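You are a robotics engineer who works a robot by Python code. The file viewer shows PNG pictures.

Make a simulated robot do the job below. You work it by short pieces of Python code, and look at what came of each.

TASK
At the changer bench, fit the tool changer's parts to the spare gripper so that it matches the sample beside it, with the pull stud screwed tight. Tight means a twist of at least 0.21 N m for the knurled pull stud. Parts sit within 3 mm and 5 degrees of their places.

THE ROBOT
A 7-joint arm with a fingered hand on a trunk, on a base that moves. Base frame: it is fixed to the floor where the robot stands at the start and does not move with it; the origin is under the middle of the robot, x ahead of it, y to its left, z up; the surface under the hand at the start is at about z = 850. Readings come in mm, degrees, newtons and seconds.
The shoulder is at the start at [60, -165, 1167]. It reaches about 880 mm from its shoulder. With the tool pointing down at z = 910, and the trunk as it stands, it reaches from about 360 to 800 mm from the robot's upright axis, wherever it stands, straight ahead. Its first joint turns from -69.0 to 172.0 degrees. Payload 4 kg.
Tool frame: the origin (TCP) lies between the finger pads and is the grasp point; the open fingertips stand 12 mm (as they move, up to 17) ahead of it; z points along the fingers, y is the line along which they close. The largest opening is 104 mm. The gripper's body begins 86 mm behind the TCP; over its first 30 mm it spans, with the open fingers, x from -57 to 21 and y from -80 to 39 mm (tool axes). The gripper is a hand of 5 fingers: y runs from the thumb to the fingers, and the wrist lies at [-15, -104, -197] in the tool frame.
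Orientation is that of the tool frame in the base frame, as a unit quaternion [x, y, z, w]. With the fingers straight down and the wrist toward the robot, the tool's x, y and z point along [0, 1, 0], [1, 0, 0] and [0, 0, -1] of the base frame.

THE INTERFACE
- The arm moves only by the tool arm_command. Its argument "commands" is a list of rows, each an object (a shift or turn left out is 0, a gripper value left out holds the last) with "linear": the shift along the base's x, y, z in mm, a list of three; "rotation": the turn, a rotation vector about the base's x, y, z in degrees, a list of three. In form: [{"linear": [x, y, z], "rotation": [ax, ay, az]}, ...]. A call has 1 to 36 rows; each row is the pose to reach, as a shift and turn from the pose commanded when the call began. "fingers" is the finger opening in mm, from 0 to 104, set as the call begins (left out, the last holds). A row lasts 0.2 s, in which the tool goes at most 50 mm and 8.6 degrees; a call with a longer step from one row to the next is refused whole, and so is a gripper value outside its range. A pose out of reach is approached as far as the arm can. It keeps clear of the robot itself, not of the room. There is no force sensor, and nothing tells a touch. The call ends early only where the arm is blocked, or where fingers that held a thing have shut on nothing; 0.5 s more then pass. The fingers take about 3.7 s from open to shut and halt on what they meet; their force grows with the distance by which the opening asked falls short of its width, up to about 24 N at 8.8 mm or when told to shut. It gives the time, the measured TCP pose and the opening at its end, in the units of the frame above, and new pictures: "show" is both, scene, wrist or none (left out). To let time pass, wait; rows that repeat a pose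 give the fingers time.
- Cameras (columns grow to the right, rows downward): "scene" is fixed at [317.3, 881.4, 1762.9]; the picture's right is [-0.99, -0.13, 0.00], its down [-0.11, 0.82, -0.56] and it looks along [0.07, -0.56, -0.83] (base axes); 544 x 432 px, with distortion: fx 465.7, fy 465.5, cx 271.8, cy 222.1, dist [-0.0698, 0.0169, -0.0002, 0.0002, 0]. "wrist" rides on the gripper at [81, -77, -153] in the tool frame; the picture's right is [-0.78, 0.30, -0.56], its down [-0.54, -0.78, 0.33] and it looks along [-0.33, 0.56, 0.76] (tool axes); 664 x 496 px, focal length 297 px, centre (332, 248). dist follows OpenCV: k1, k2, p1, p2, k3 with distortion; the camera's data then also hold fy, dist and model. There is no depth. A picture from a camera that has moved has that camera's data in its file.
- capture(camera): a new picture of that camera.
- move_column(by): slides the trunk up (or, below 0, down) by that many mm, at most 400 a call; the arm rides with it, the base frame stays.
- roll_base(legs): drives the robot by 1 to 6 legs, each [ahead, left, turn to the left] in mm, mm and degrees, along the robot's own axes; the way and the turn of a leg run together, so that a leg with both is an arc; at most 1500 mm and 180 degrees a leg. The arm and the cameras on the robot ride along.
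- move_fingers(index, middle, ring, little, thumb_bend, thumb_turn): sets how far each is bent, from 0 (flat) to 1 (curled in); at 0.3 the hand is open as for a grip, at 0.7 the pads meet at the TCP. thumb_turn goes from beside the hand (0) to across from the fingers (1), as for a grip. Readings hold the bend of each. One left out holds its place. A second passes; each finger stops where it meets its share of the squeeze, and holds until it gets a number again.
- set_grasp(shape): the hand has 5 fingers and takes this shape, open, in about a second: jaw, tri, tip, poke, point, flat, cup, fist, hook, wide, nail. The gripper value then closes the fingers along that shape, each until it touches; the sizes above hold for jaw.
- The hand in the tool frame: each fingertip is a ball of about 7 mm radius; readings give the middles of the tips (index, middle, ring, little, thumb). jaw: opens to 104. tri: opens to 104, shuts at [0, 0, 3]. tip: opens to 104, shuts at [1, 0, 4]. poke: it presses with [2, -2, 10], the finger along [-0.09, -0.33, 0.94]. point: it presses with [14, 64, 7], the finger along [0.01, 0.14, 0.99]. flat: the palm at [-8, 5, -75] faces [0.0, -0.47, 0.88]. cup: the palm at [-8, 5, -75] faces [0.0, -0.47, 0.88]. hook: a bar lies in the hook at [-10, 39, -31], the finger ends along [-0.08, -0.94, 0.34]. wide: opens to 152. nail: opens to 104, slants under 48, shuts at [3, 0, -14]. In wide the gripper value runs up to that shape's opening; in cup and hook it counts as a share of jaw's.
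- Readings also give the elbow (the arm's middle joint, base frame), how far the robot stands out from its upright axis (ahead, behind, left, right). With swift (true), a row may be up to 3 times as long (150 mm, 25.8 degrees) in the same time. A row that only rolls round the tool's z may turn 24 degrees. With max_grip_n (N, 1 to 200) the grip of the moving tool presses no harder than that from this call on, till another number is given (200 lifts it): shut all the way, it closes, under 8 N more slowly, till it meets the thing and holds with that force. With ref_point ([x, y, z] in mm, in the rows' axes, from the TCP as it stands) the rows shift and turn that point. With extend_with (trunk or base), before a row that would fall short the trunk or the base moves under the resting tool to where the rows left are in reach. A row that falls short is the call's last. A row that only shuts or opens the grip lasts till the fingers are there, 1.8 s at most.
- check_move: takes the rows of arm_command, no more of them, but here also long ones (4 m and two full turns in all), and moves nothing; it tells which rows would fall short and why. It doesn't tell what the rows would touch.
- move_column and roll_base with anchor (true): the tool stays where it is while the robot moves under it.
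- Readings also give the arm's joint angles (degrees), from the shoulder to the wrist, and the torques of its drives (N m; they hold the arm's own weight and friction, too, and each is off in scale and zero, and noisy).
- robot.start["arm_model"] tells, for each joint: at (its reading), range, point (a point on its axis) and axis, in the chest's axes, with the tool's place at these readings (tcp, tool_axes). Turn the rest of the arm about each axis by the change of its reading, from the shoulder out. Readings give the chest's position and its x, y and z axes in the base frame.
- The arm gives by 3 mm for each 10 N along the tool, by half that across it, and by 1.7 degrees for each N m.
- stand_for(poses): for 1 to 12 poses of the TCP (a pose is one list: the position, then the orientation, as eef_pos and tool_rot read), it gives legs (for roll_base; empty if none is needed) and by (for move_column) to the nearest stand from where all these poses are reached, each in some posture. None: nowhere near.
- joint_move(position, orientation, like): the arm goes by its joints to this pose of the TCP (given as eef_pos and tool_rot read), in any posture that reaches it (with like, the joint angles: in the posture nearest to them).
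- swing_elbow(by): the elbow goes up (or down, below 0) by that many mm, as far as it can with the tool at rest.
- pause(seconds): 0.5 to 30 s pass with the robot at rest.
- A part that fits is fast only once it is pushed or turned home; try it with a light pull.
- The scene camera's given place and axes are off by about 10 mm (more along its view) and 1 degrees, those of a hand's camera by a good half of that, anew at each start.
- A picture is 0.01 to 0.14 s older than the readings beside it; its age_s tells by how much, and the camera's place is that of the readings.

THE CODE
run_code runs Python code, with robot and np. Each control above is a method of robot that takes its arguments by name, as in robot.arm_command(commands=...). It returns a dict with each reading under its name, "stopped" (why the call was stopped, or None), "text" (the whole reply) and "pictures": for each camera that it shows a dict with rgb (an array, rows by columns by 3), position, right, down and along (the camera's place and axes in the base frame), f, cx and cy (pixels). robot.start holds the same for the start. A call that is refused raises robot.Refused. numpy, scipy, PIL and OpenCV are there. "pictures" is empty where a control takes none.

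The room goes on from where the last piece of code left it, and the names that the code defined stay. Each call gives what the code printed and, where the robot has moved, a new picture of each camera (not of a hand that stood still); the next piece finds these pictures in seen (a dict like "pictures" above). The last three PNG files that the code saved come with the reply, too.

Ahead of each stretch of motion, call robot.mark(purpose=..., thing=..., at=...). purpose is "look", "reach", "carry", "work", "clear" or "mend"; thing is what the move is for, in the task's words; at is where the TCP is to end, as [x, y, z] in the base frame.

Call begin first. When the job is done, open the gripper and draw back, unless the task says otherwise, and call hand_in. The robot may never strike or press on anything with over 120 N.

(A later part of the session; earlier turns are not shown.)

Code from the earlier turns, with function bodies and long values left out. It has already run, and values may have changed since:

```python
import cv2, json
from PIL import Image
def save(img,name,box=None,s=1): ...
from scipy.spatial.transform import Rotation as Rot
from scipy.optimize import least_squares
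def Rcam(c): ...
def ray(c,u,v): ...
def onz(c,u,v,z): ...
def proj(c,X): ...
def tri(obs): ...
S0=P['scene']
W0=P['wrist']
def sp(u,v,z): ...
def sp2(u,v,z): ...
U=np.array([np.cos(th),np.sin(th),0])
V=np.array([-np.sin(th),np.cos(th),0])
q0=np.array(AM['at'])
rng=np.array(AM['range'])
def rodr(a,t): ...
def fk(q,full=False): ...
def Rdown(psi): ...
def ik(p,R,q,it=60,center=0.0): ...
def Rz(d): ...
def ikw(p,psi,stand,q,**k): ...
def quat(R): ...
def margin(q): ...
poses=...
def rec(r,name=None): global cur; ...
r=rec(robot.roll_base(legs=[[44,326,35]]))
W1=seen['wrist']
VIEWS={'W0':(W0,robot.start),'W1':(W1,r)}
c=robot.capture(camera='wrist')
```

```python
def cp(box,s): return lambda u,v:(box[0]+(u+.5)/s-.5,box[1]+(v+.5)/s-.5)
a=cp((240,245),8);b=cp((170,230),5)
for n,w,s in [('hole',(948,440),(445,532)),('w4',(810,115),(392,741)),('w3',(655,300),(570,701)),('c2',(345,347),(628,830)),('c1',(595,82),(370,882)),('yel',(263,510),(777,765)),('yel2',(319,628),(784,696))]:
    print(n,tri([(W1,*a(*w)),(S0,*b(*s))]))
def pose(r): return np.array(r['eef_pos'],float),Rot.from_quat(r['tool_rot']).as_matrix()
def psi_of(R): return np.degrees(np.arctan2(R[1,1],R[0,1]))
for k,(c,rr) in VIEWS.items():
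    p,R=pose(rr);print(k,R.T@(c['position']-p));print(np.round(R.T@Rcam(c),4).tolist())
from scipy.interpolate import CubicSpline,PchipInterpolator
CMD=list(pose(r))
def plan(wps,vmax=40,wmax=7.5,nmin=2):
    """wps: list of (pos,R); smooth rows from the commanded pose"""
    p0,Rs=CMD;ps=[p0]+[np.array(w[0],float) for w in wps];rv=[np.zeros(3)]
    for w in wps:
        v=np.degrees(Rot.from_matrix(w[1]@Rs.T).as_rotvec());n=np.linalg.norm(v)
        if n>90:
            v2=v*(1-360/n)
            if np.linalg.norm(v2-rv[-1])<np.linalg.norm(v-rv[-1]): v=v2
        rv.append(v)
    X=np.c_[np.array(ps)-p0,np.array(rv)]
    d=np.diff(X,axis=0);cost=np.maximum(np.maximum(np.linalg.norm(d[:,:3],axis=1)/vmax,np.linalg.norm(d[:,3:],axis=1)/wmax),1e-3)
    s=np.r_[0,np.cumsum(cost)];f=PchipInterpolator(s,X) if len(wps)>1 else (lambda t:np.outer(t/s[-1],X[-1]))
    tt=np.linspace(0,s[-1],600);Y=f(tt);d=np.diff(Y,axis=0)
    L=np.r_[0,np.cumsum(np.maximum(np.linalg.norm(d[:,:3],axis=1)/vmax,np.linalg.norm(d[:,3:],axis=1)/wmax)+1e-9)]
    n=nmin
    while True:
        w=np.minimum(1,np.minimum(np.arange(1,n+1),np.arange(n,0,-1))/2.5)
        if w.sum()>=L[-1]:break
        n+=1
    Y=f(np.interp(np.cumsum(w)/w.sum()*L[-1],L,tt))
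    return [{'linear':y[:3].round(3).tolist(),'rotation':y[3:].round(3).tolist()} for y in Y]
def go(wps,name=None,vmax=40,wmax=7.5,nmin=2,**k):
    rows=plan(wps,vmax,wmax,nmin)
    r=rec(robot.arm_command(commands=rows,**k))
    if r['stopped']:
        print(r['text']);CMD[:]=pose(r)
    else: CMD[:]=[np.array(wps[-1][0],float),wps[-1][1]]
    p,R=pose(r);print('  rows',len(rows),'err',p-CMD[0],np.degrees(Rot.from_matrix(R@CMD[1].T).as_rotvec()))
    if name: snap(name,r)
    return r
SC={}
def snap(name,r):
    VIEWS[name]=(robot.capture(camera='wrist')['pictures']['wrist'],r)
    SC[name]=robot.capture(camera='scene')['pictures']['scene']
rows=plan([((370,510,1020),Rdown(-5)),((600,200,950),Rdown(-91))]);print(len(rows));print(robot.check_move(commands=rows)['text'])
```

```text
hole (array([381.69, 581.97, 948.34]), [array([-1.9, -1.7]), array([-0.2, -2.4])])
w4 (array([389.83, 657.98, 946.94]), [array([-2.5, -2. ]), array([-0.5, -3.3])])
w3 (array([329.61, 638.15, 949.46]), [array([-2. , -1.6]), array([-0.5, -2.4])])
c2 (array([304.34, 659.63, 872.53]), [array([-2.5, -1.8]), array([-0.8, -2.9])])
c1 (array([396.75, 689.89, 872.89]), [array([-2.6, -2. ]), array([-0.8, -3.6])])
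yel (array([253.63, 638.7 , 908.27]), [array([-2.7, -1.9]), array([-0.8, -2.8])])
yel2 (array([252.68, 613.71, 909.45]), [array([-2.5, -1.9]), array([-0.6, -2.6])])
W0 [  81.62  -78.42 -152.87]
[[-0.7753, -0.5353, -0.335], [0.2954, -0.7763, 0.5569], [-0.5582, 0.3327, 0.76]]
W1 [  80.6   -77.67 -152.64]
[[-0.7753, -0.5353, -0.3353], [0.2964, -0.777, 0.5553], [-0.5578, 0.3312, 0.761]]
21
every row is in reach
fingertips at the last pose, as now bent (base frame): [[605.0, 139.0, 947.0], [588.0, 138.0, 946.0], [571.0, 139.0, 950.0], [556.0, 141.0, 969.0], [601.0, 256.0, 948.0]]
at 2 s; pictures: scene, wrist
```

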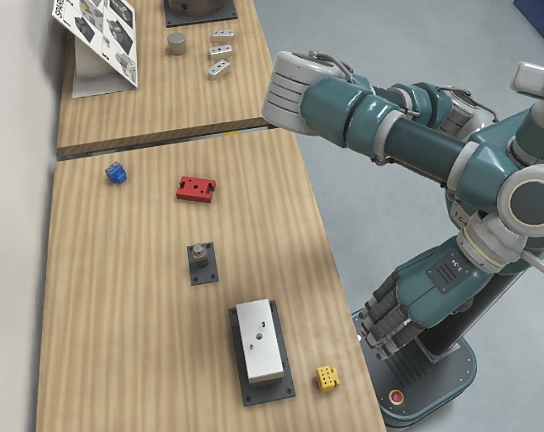

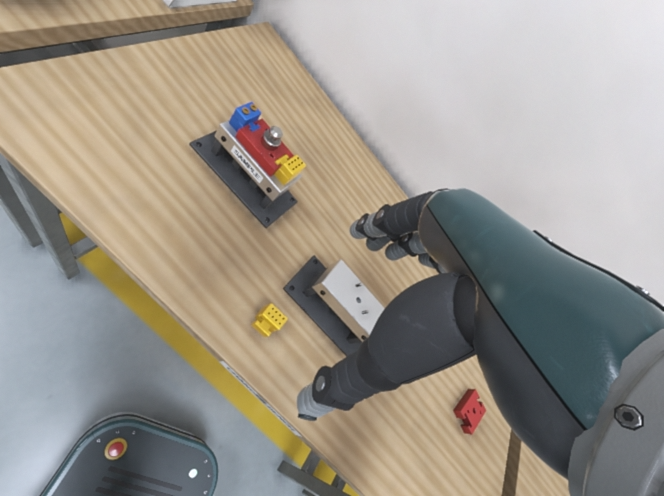

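```python
robot.mark(purpose='reach',thing='red adapter plate',at=[600,200,865])
r=rec(robot.set_grasp(shape='tri'));print(r['fingertips'],r['bend'])
r=go([((370,520,1010),Rdown(-5))],'W2',fingers=80);print(r['fingertips'],r['bend'])
save(VIEWS['W2'][0]['rgb'],'w1.png',s=2)
```

```text
{'stopped': None, 'time': 3.0, 'eef_pos': [164.9, 628.3, 1187.0], 'tool_rot': [0.46, 0.888, 0.0, 0.0], 'opening': 102.2, 'joint angles': [118.3, 6.5, -72.1, 111.8, -92.0, 108.8, -76.4], 'robot x, y, heading': [-51.6, 315.3, 35.3]}
[[7.9, 58.5, 3.4], [-9.6, 59.7, 3.6], [-25.5, -7.2, -51.6], [-35.8, -8.4, -56.8], [-0.5, -58.8, 1.7]] [0.31, 0.3, 0.93, 0.93, 0.3, 0.97]
{'stopped': None, 'time': 5.8, 'eef_pos': [368.6, 518.7, 1011.4], 'tool_rot': [0.736, 0.677, 0.0, 0.0], 'opening': 79.0, 'joint angles': [115.8, 31.9, -109.1, 124.0, -103.6, 97.3, -51.6], 'robot x, y, heading': [-51.6, 315.3, 35.3]}
  rows 9 err [-1.4 -1.3  1.4] [0.   0.   0.22]
[[9.6, 47.9, 4.1], [-9.2, 47.4, 4.3], [-24.6, -7.2, -55.1], [-37.6, -8.2, -61.5], [-0.3, -48.4, 2.4]] [0.39, 0.39, 0.95, 0.96, 0.4, 0.99]
at 6 s; pictures: scene, wrist, w1.png
```

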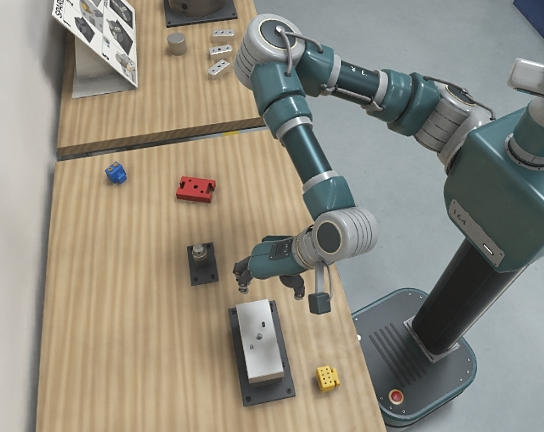

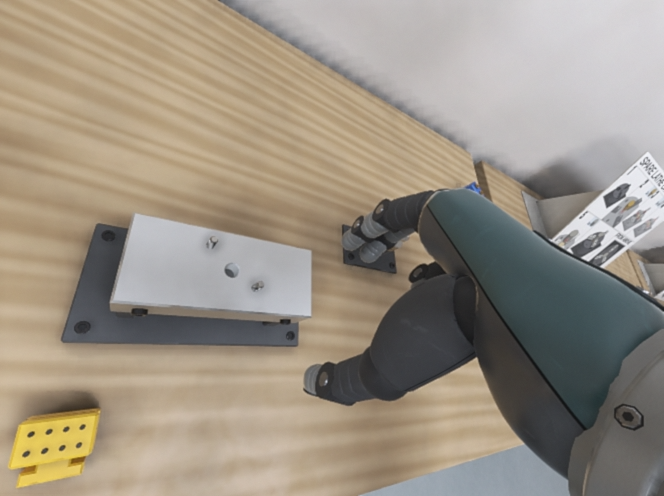

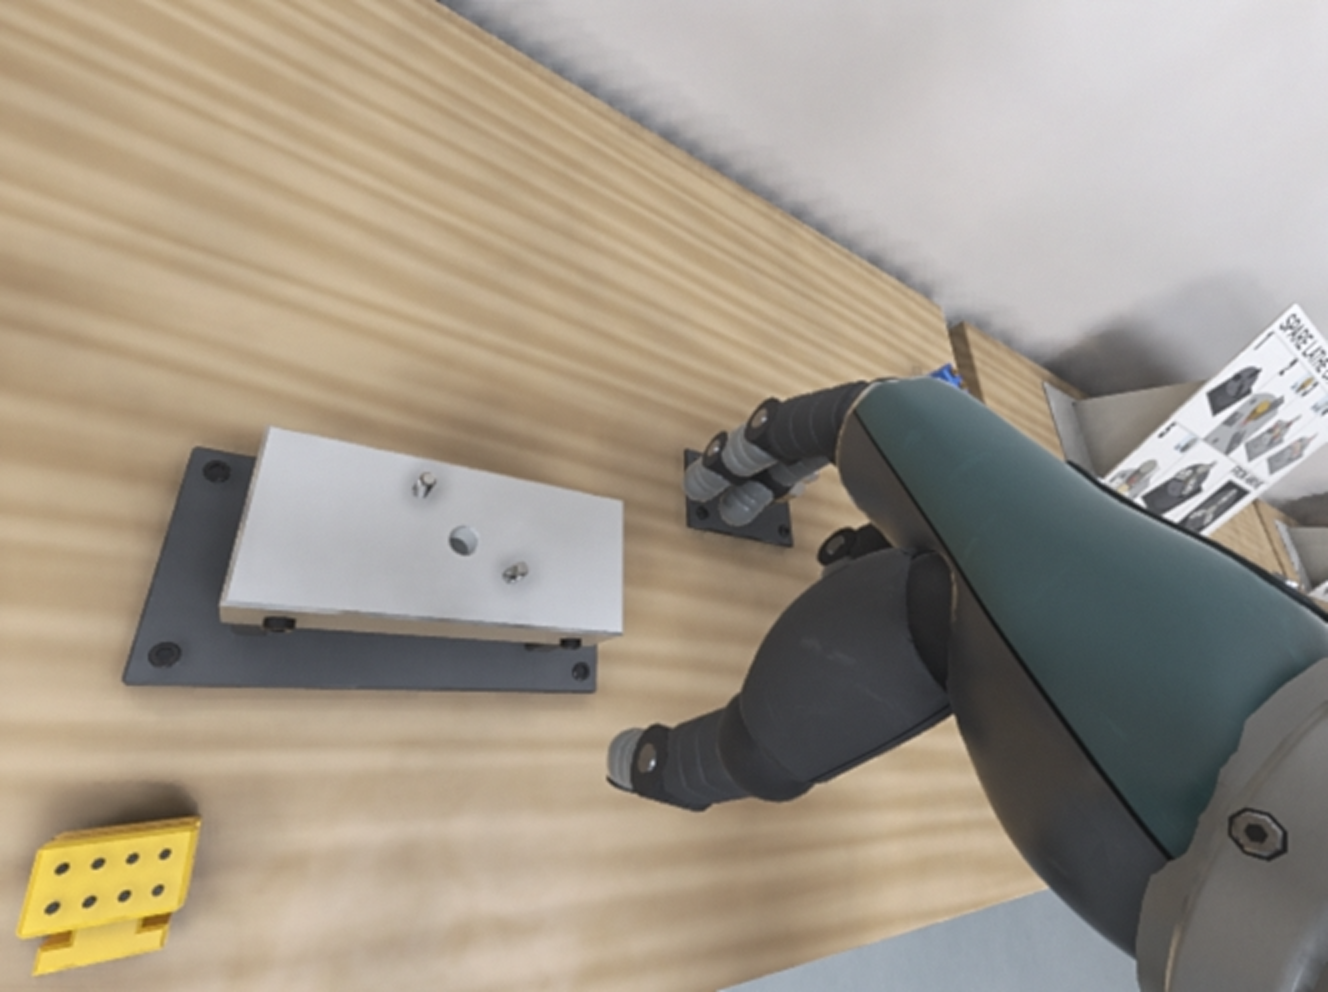

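```python
CMD[0]=CMD[0]+np.array([-0.5,-2,1])
r=go([((520,320,985),Rdown(-55))],'W3')
r=go([((598,198,930),Rdown(-91))],'W4')
save(VIEWS['W3'][0]['rgb'],'w1.png',s=2);save(VIEWS['W4'][0]['rgb'],'w2.png',s=2)
for k,(c,rr) in VIEWS.items():
    p,R=pose(rr);print(k,R.T@(c['position']-p),rr['chest position'],rr['chest axes'][2])
```

```text
{'stopped': None, 'time': 8.0, 'eef_pos': [518.6, 319.5, 983.1], 'tool_rot': [0.953, 0.301, -0.003, 0.0], 'opening': 79.0, 'joint angles': [117.2, 58.5, -120.8, 112.8, -103.8, 106.8, -41.6], 'robot x, y, heading': [-51.6, 315.3, 35.3]}
  rows 9 err [-1.4 -0.5 -1.9] [-0.1   0.33  0.06]
{'stopped': None, 'time': 9.8, 'eef_pos': [597.2, 197.7, 930.4], 'tool_rot': [1.0, -0.009, 0.001, 0.0], 'opening': 79.0, 'joint angles': [109.9, 64.5, -123.8, 88.6, -101.3, 105.8, -33.4], 'robot x, y, heading': [-51.6, 315.3, 35.3]}
  rows 7 err [-0.8 -0.3  0.4] [-0.   -0.11 -0.03]
W0 [  81.62  -78.42 -152.87] [2.2, -0.4, 1166.9] [0.0022, -0.0007, 1.0]
W1 [  80.6   -77.67 -152.64] [-55.1, 318.8, 1167.9] [0.0006, 0.0037, 1.0]
W2 [  81.56  -75.86 -153.1 ] [-50.9, 316.0, 1166.4] [0.0031, -0.0002, 1.0]
W3 [  80.83  -77.2  -152.63] [-50.0, 314.0, 1165.1] [0.0038, -0.0015, 1.0]
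W4 [  81.72  -77.48 -151.84] [-51.0, 313.6, 1167.0] [0.0042, -0.0019, 1.0]
at 10 s; pictures: scene, wrist, w1.png, w2.png
```

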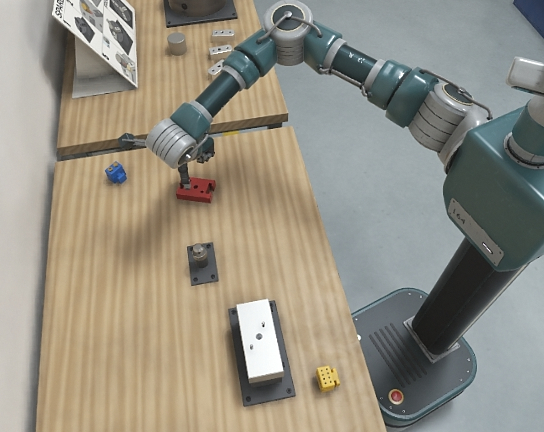

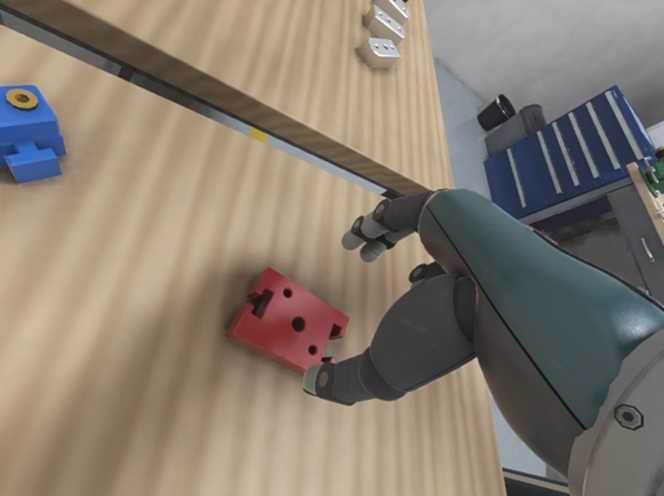

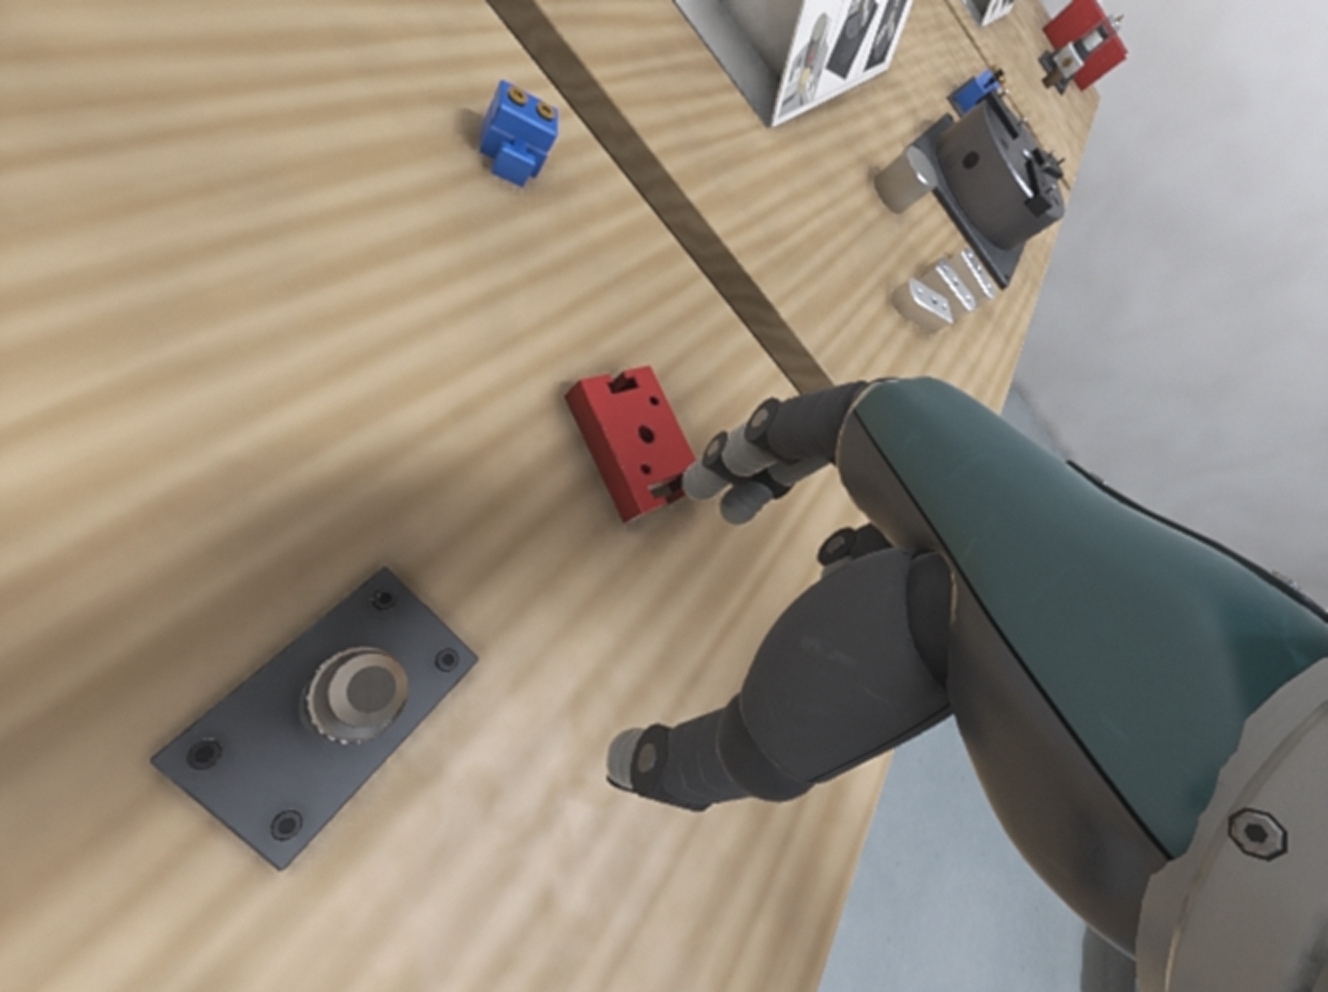

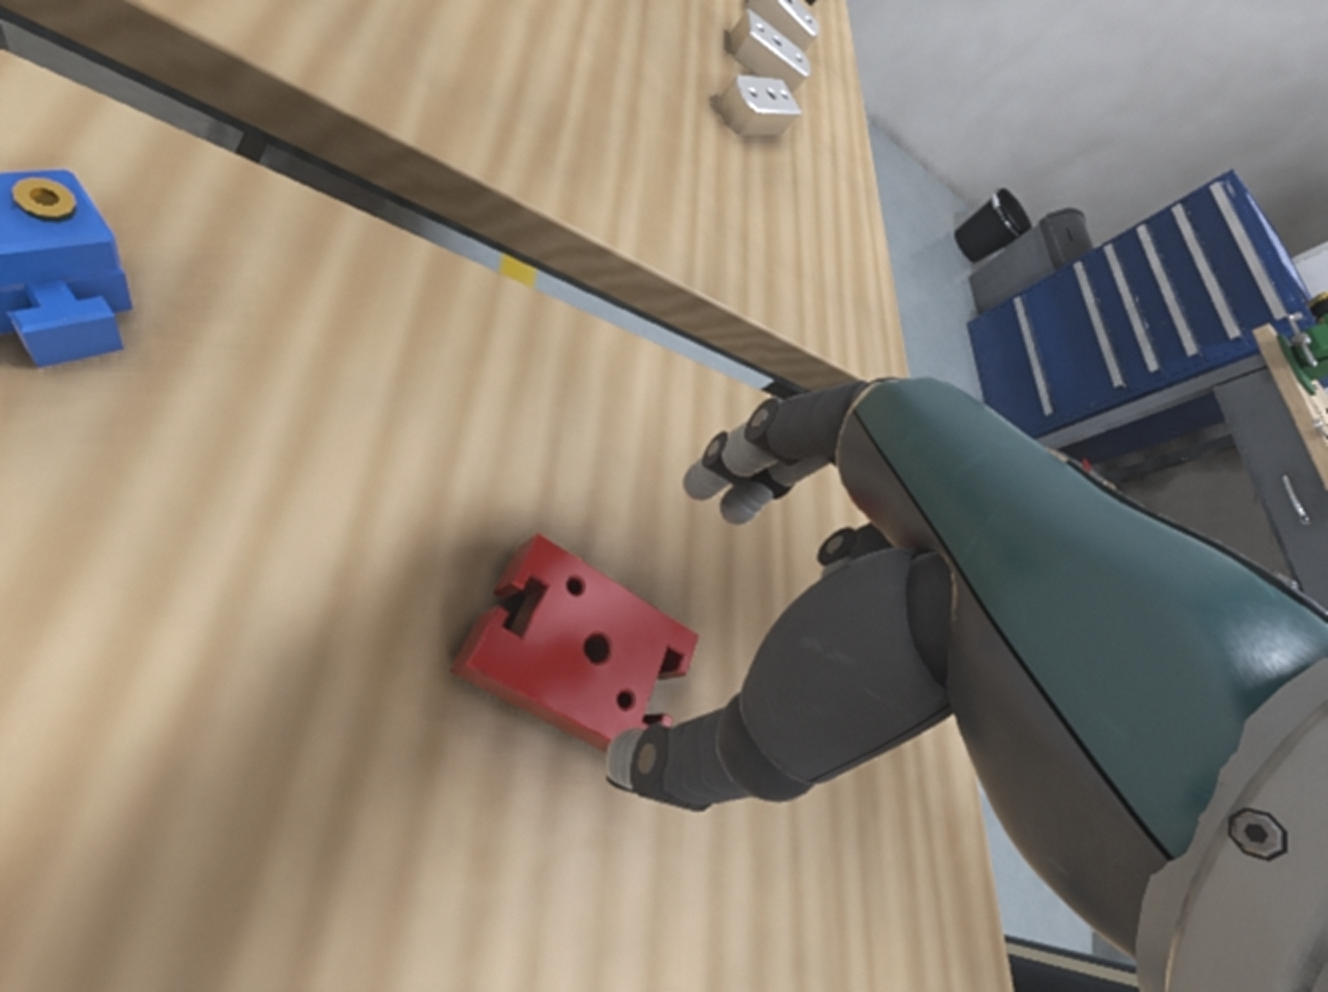

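```python
def img(n): return VIEWS[n][0]['rgb']
def mosaic(items,name,cols=2):
    ims=[]
    for n,(x0,y0),w,h,s in items:
        I=img(n) if isinstance(n,str) else n
        ims.append(cv2.resize(I[y0:y0+h,x0:x0+w],None,fx=s,fy=s,interpolation=cv2.INTER_CUBIC))
    H=max(i.shape[0] for i in ims);Wd=max(i.shape[1] for i in ims)
    M=np.zeros((H*((len(ims)+cols-1)//cols),Wd*cols,3),np.uint8)
    for k,i in enumerate(ims): M[(k//cols)*H:(k//cols)*H+i.shape[0],(k%cols)*Wd:(k%cols)*Wd+i.shape[1]]=i
    Image.fromarray(M).save(name)
save(img('W4'),'w1.png',(215,255,365,385),8)
save(img('W3'),'w2.png',(270,170,370,270),10)
save(img('W2'),'w3.png',(50,200,330,360),5)
```

```text
at 10 s; pictures: w1.png, w2.png, w3.png
```

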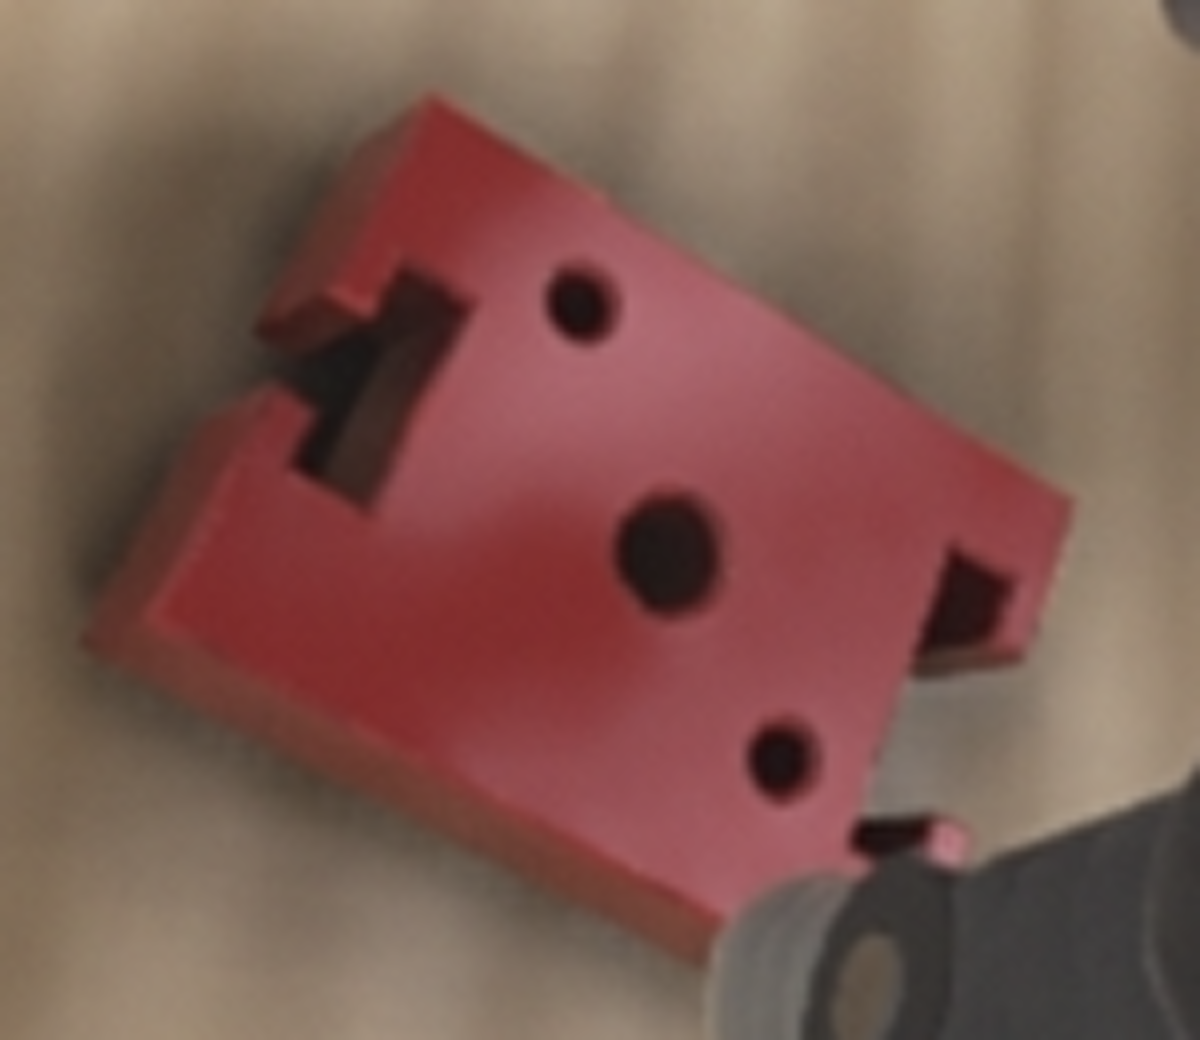

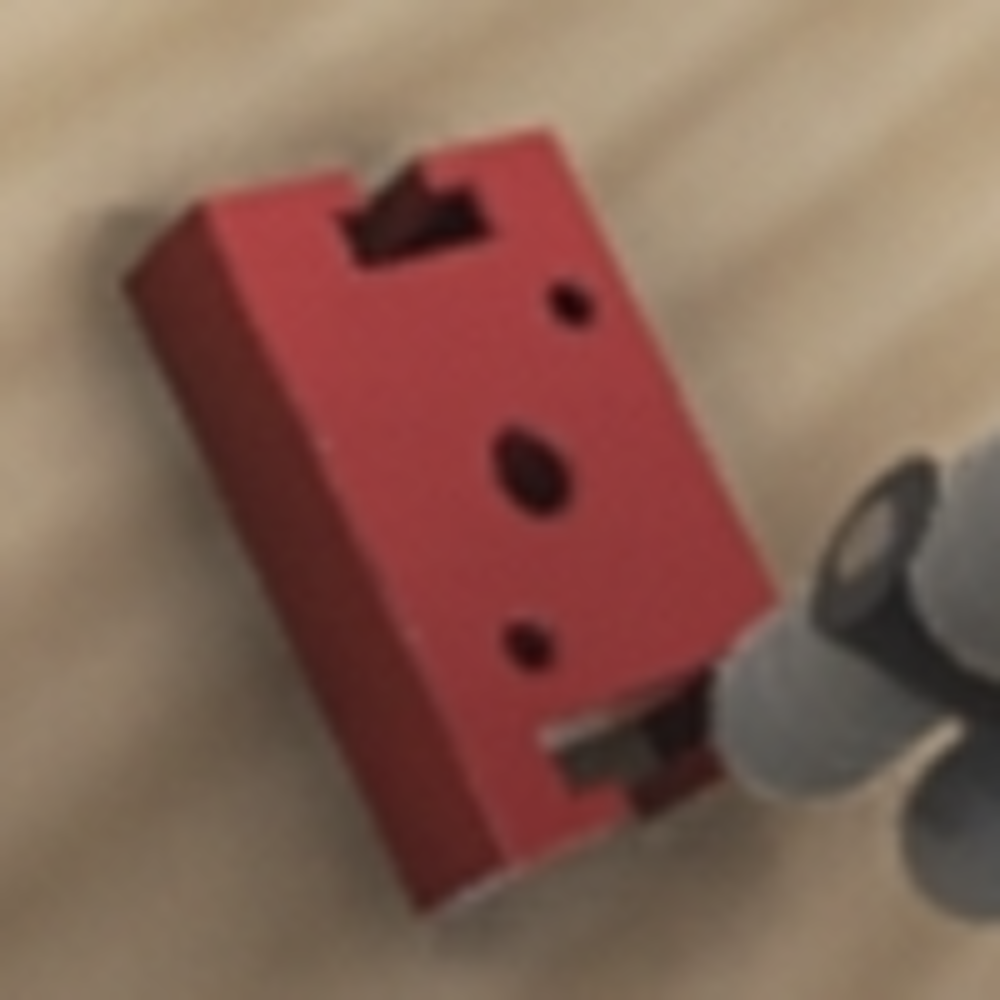

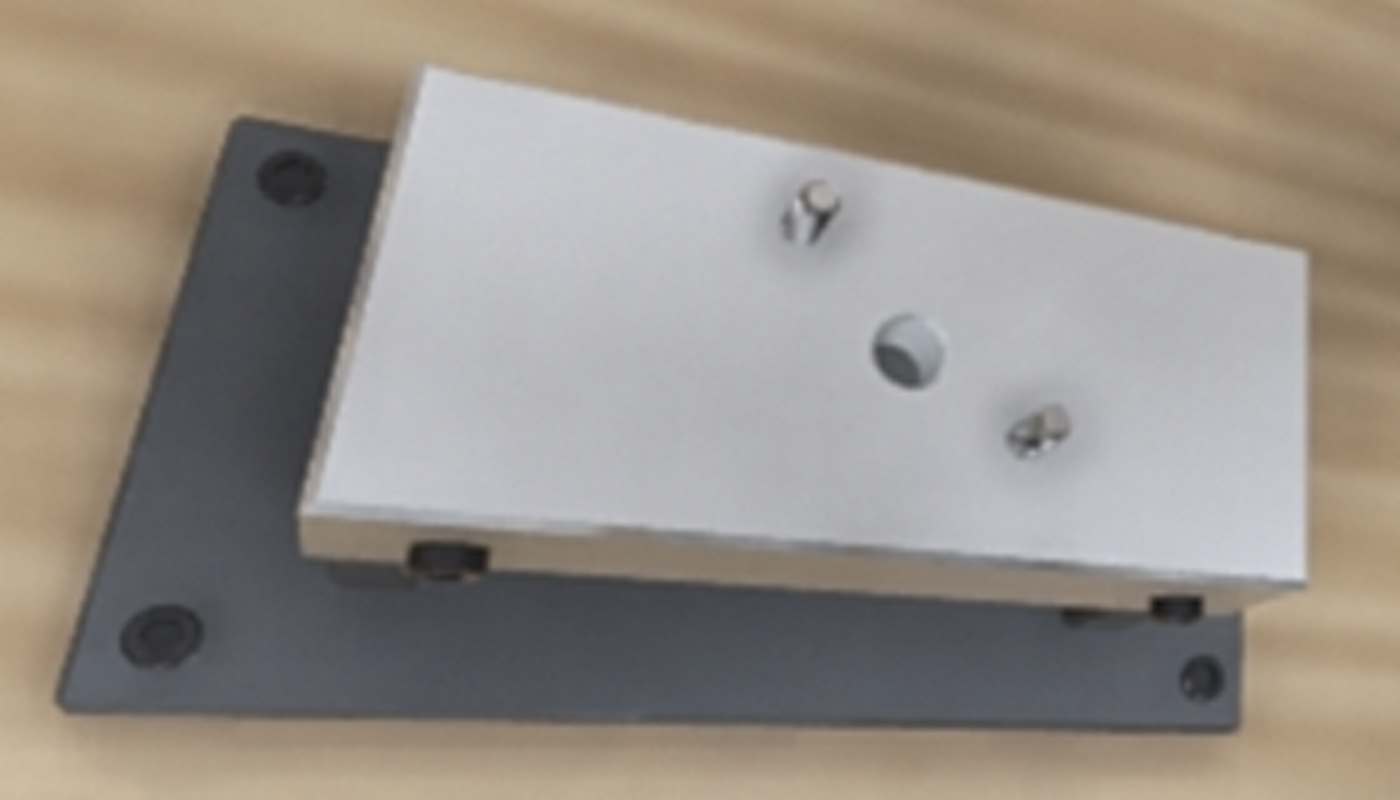

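```python
save(img('W3'),'w1.png',(65,275,250,445),7)
save(img('W2'),'w2.png',(195,225,275,305),14)
mosaic([('W3',(230,30),70,70,8),('W4',(0,75),112,112,5),('W2',(0,384),112,112,5),('W1',(440,380),56,56,10)],'w3.png')
```

```text
at 10 s; pictures: w1.png, w2.png, w3.png
```

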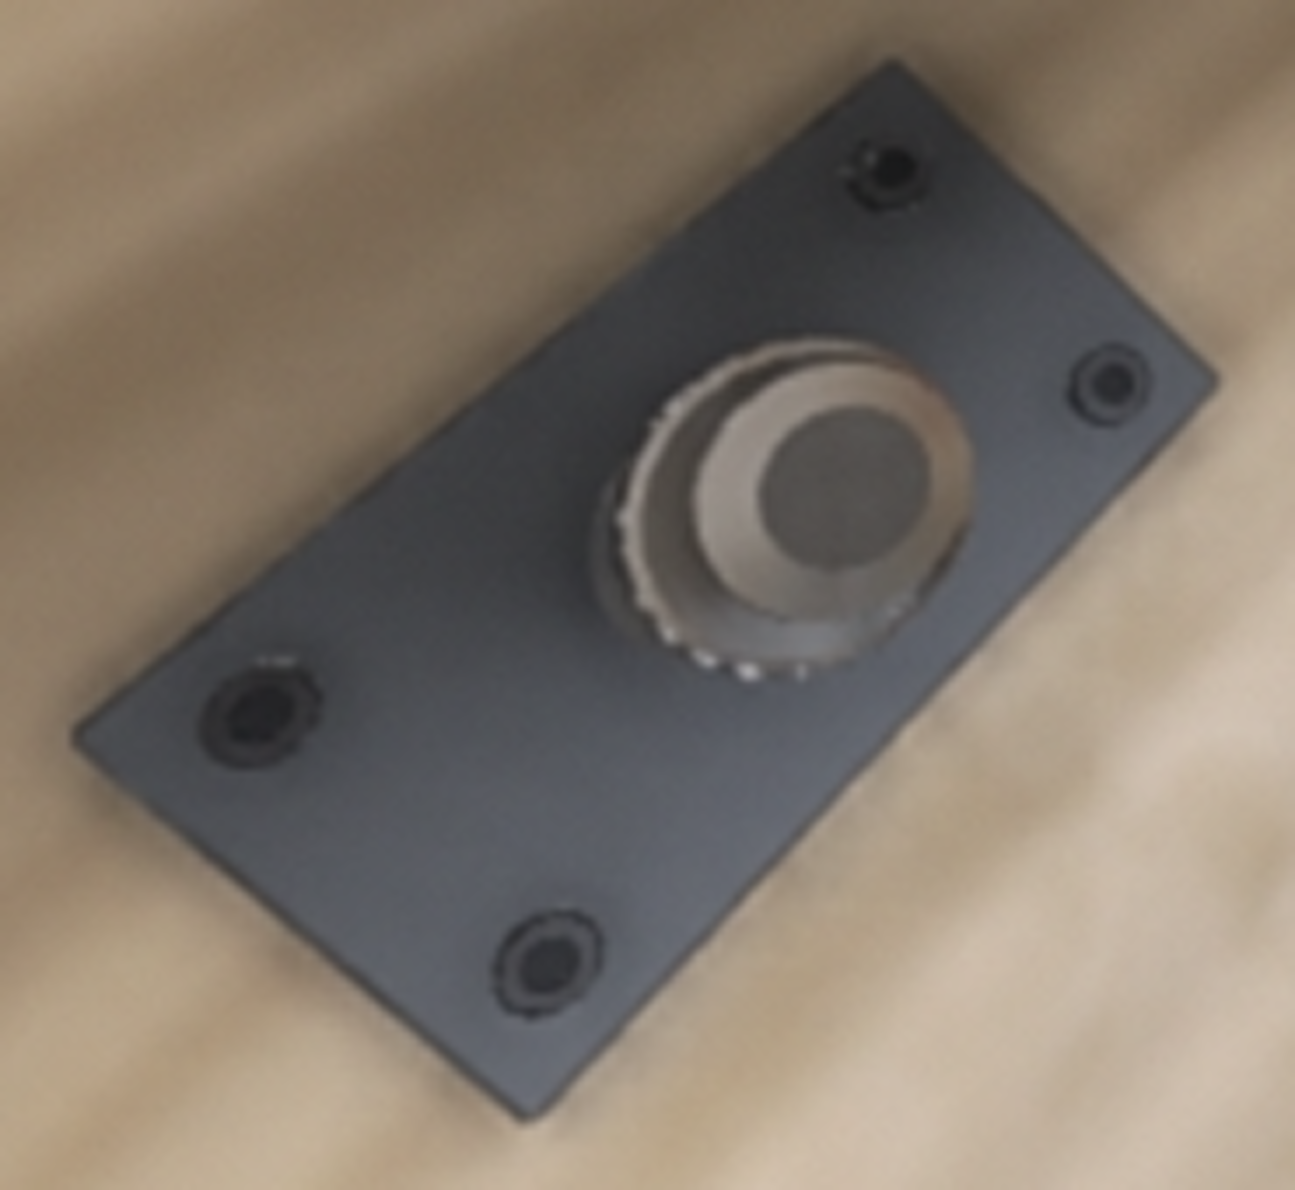

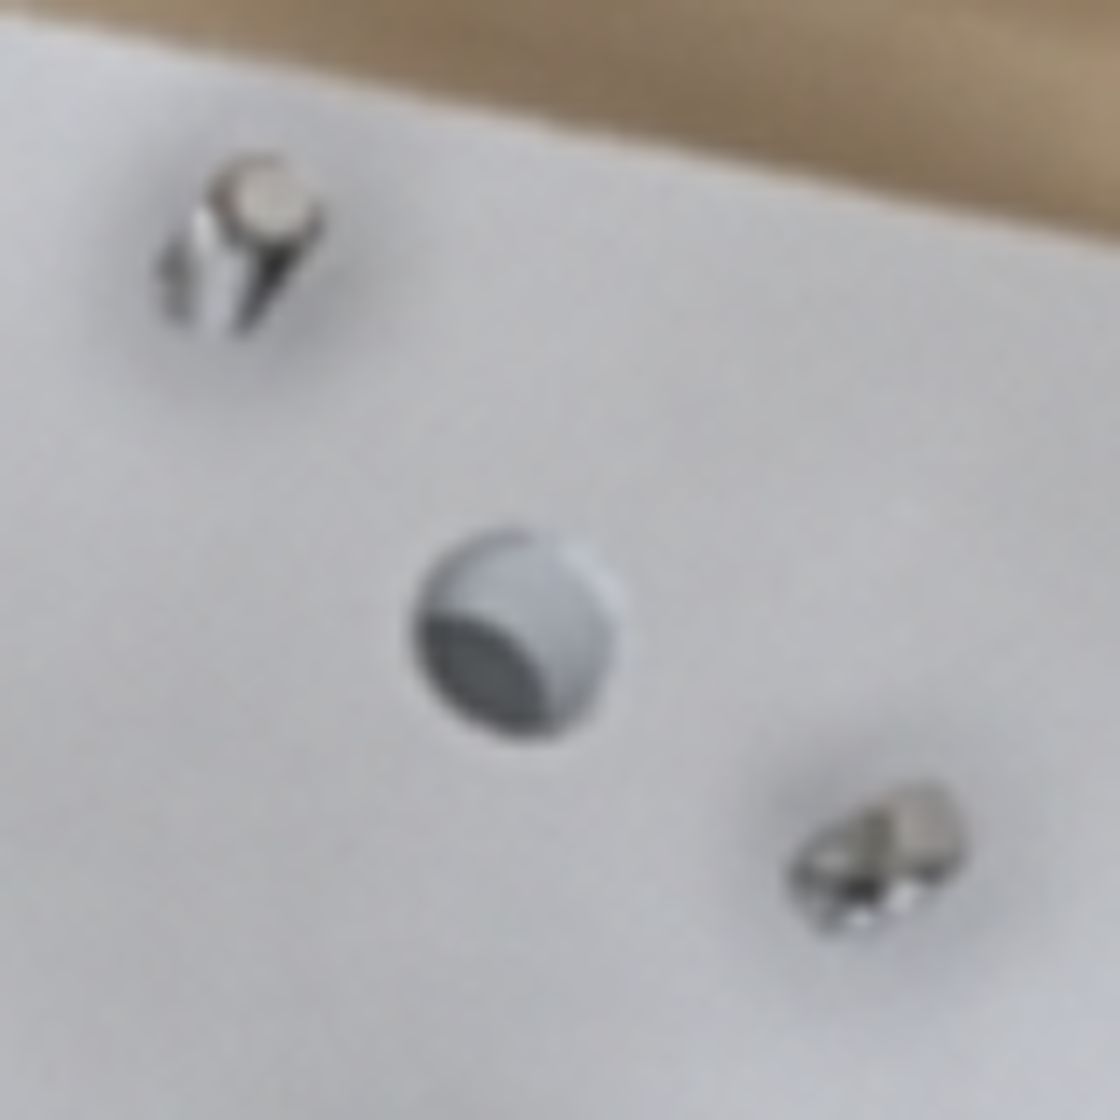

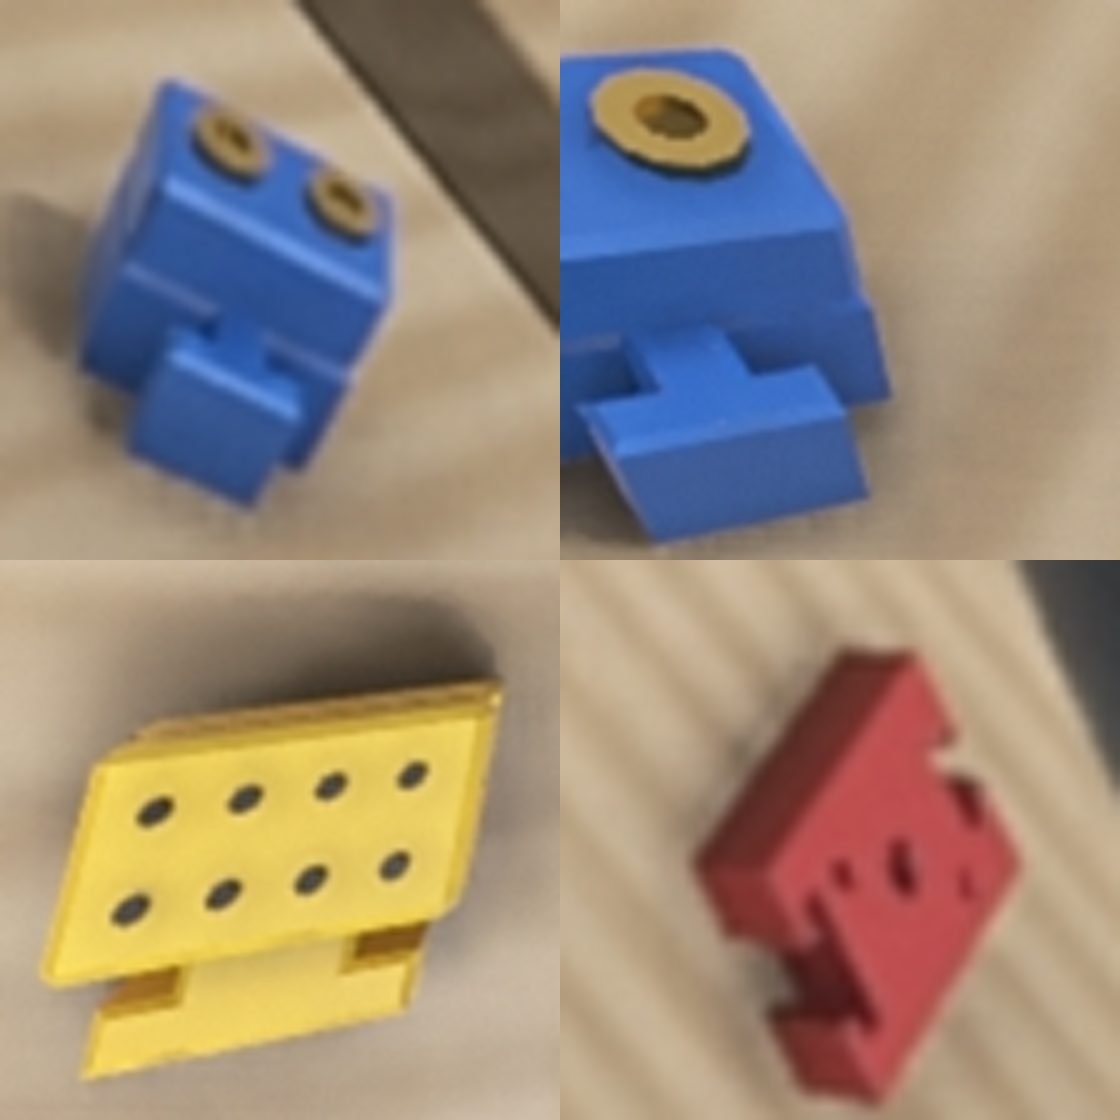

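```python
OBS={}
def add(view,box,s,**pts):
    for k,(u,v) in pts.items(): OBS[(view,k)]=(box[0]+u/s,box[1]+v/s)
add('W4',(215,255),8,pc=(668,553),ph1=(582,303),ph2=(782,760),pa=(433,92),pd=(150,618),pdb=(82,645))
add('W3',(270,170),10,pc=(532,473),ph1=(570,303),ph2=(528,646),pa=(550,126),pd=(205,203),pdb=(122,285))
add('W0',(40,80),4,pc=(832,478),ph1=(884,473),ph2=(787,490),pd=(826,383),pa=(923,457),sfl=(200,210),snl=(159,290),sfr=(438,297),snr=(407,373),stop=(306,180),b1=(1053,206),b2=(1071,235))
add('W1',(440,380),10,pc=(343,308),ph2=(283,314),ph1=(407,325))
add('S',(90,150),8,pc=(845,295),ph1=(800,244),ph2=(896,333),b1=(162,154),b2=(205,116),pa=(738,209),pd=(689,346))
add('W3',(65,275),7,sfr=(893,170),snr=(1112,383),sfl=(262,714),snl=(549,963),stop=(845,488))
add('S',(170,230),5,sfl=(127,246),snl=(215,232),snr=(193,78),stop=(140,88),gfl=(391,844),gnl=(595,803),w1=(333,374),w2=(490,344),w3=(570,701),w4=(392,741))
add('W3',(230,30),8,b1=(232,138),b2=(343,200));add('W4',(0,75),5,b2=(110,116))
add('W2',(0,384),5,y0=(155,251),y1=(245,239),y2=(331,226),y3=(412,215),y4=(130,350),y5=(223,334),y6=(311,320),y7=(395,305))
add('W1',(240,245),8,y0=(263,510),y1=(290,536),y2=(320,561),y3=(348,588),y4=(232,547),y5=(262,574),y6=(289,600),y7=(319,628),gfl=(602,131),gnl=(416,343),hole=(948,440),w4=(810,115),w3=(655,300))
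add('S',(305,355),16,y0=(329,451),y1=(305,381),y2=(286,317),y3=(265,249),y4=(409,429),y5=(386,359),y6=(368,291),y7=(348,228))
add('W2',(50,200),5,gfl=(292,178),gnl=(162,635),w4=(425,66),w3=(308,506),w2=(1306,580),w1=(1308,254))
add('W2',(195,225),14,hole=(516,635));add('S',(235,310),16,hole=(386,424))
tc0=np.mean([pose(rr)[1].T@(c['position']-pose(rr)[0]) for c,rr in VIEWS.values()],0)
Rc0=Rot.from_matrix(np.array([pose(rr)[1].T@Rcam(c) for c,rr in VIEWS.values()])).mean().as_matrix()
def rv(v): return Rot.from_rotvec(np.radians(v)).as_matrix()
def toolpose(n):
    c,rr=VIEWS[n];p,R=pose(rr)
    R=Rot.from_matrix(np.array([R,Rcam(c)@Rc0.T])).mean().as_matrix()
    return (p+c['position']-R@tc0)/2,R
def mkcam(p,R,base): 
    c={k:base[k] for k in('f','cx','cy','fy','dist') if k in base};c.update(position=p,right=R[:,0],down=R[:,1],along=R[:,2]);return c
HE=np.zeros(6);SE=np.zeros(6);DV={};PTS={}
SIG={'W0':(1.5,.15),'W1':(2.5,.25)}
def tpose(n,dv=None,TP=None):
    p,R=TP or toolpose(n);dv=DV.get(n,np.zeros(6)) if dv is None else dv
    return p+dv[:3],rv(dv[3:])@R
def cam(n,he=None,se=None,dv=None,TP=None):
    he=HE if he is None else he;se=SE if se is None else se
    if n=='S': return mkcam(S0['position']+se[:3],rv(se[3:])@Rcam(S0),S0)
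    if n=='T': return mkcam(tc0+he[:3],rv(he[3:])@Rc0,W0)
    p,R=tpose(n,dv,TP)
    return mkcam(p+R@(tc0+he[:3]),R@rv(he[3:])@Rc0,W0)
LEVEL=[['pc','ph1','ph2','pa','pd'],['sfl','snl','sfr','snr'],['w1','w2','w3','w4','hole'],['y%d'%i for i in range(8)],['b1','b2'],['gfl','gnl','gnr','gfr']]
def bundle(verbose=True):
    global HE,SE
    from collections import Counter
    cnt=Counter(k for v,k in OBS);names=sorted(k for k in cnt if cnt[k]>1);views=sorted({v for v,k in OBS if v!='S'})
    TP={v:toolpose(v) for v in views}
    X0=[PTS[k] if k in PTS else tri([(cam(v),*uv) for (v,kk),uv in OBS.items() if kk==k])[0] for k in names]
    idx={v:[(names.index(k),uv) for (vv,k),uv in OBS.items() if vv==v and k in names] for v in views+['S']}
    nv=len(views)
    def res(x,show=False):
        he,se=x[:6],x[6:12];dv=x[12:12+6*nv].reshape(-1,6);X=x[12+6*nv:].reshape(-1,3)
        out=[he[:3]/4,he[3:]/.5,se[:3]/12,se[3:]/1]
        for i,v in enumerate(views+['S']):
            c=cam(v,he,se,dv[i] if v!='S' else None,TP.get(v))
            e=proj(c,X[[j for j,_ in idx[v]]])-np.array([uv for _,uv in idx[v]]);out.append(e.ravel()/.3)
            if show: print(v,'rms',np.sqrt((e**2).mean()).round(2),[(names[j],ee.round(1)) for (j,_),ee in zip(idx[v],e) if abs(ee).max()>.7],dv[i] if v!='S' else '')
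            if v!='S':
                a,b=SIG.get(v,(.45,.1));out+= [dv[i,:3]/a,dv[i,3:]/b]
        for L in LEVEL:
            z=np.array([X[names.index(k),2] for k in L if k in names])
            if len(z)>1: out.append((z-z.mean())/.3)
        return np.concatenate(out)
    s=least_squares(res,np.r_[HE,SE,np.concatenate([DV.get(v,np.zeros(6)) for v in views]),np.ravel(X0)],loss='soft_l1',f_scale=2)
    x=s.x;HE=x[:6];SE=x[6:12]
    for i,v in enumerate(views): DV[v]=x[12+6*i:18+6*i]
    sd=np.sqrt(np.diag(np.linalg.inv(s.jac.T@s.jac)))
    res(x,True);print('HE',HE,sd[:6]);print('SE',SE)
    for i,k in enumerate(names):
        PTS[k]=x[12+6*nv+3*i:15+6*nv+3*i]
        if verbose is True or (verbose and k in verbose): print(k,PTS[k],sd[12+6*nv+3*i:15+6*nv+3*i])
bundle()
print(proj(cam('T'),np.array(VIEWS['W4'][1]['fingertips'])))
```

```text
W0 rms 0.15 [] [-0.8  -0.45 -1.15 -0.01  0.08 -0.01]
W1 rms 0.12 [] [ 0.97 -0.45 -0.71 -0.04 -0.06 -0.12]
W2 rms 0.08 [] [-0.09  0.1   0.03  0.04 -0.01  0.02]
W3 rms 0.11 [] [ 0.2  -0.08  0.14 -0.05  0.02 -0.  ]
W4 rms 0.1 [] [-0.07  0.06 -0.05  0.01 -0.01  0.02]
S rms 0.22 [('w3', array([-0.3,  0.9]))] 
HE [ 5.81 -1.97 -0.28  0.29  0.03 -0.31] [1.7  1.65 3.82 0.16 0.15 0.23]
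SE [ -0.5  -11.63  -1.91   0.41  -0.54  -0.29]
b1 [814.23 187.7  893.06] [2.12 2.01 4.15]
b2 [805.29 171.9  892.98] [2.04 1.98 4.15]
gfl [394.93 675.28 864.23] [1.95 1.81 4.51]
gnl [321.63 650.83 864.28] [1.73 1.69 4.51]
hole [386.03 579.2  938.24] [1.59 1.44 4.29]
pa [637.71 174.44 874.11] [1.33 1.31 4.03]
pc [597.24 203.76 874.22] [1.18 1.18 4.02]
pd [639.4  229.49 874.21] [1.34 1.32 4.03]
pdb [639.37 229.7  853.4 ] [1.34 1.33 4.1 ]
ph1 [615.34 185.86 874.31] [1.25 1.23 4.03]
ph2 [578.44 216.41 874.21] [1.13 1.13 4.02]
sfl [547.22 441.02 859.32] [1.45 1.44 4.08]
sfr [571.78 367.18 859.37] [1.35 1.38 4.08]
snl [511.1  429.1  859.18] [1.34 1.34 4.08]
snr [535.84 355.19 859.4 ] [1.22 1.28 4.07]
stop [541.29 398.26 925.87] [1.33 1.37 4.03]
w1 [437.75 521.07 938.23] [1.6  1.38 4.29]
w2 [379.83 502.03 938.22] [1.33 1.32 4.29]
w3 [334.14 636.35 938.24] [1.67 1.64 4.29]
w4 [393.3  655.67 938.09] [1.86 1.73 4.29]
y0 [256.77 636.37 894.16] [1.66 1.67 4.33]
y1 [259.6  628.93 894.15] [1.63 1.64 4.33]
y2 [262.59 621.58 894.18] [1.61 1.62 4.33]
y3 [265.4  614.19 894.2 ] [1.58 1.59 4.33]
y4 [247.48 632.79 894.17] [1.66 1.67 4.33]
y5 [250.45 625.33 894.22] [1.63 1.64 4.33]
y6 [253.25 617.9  894.17] [1.6  1.61 4.33]
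y7 [256.22 610.5  894.16] [1.57 1.58 4.33]
[[347.7  240.66]
 [366.37 255.01]
 [437.85 319.24]
 [464.92 330.99]
 [315.48 381.58]]
at 10 s; pictures: none, as the robot has not moved
```

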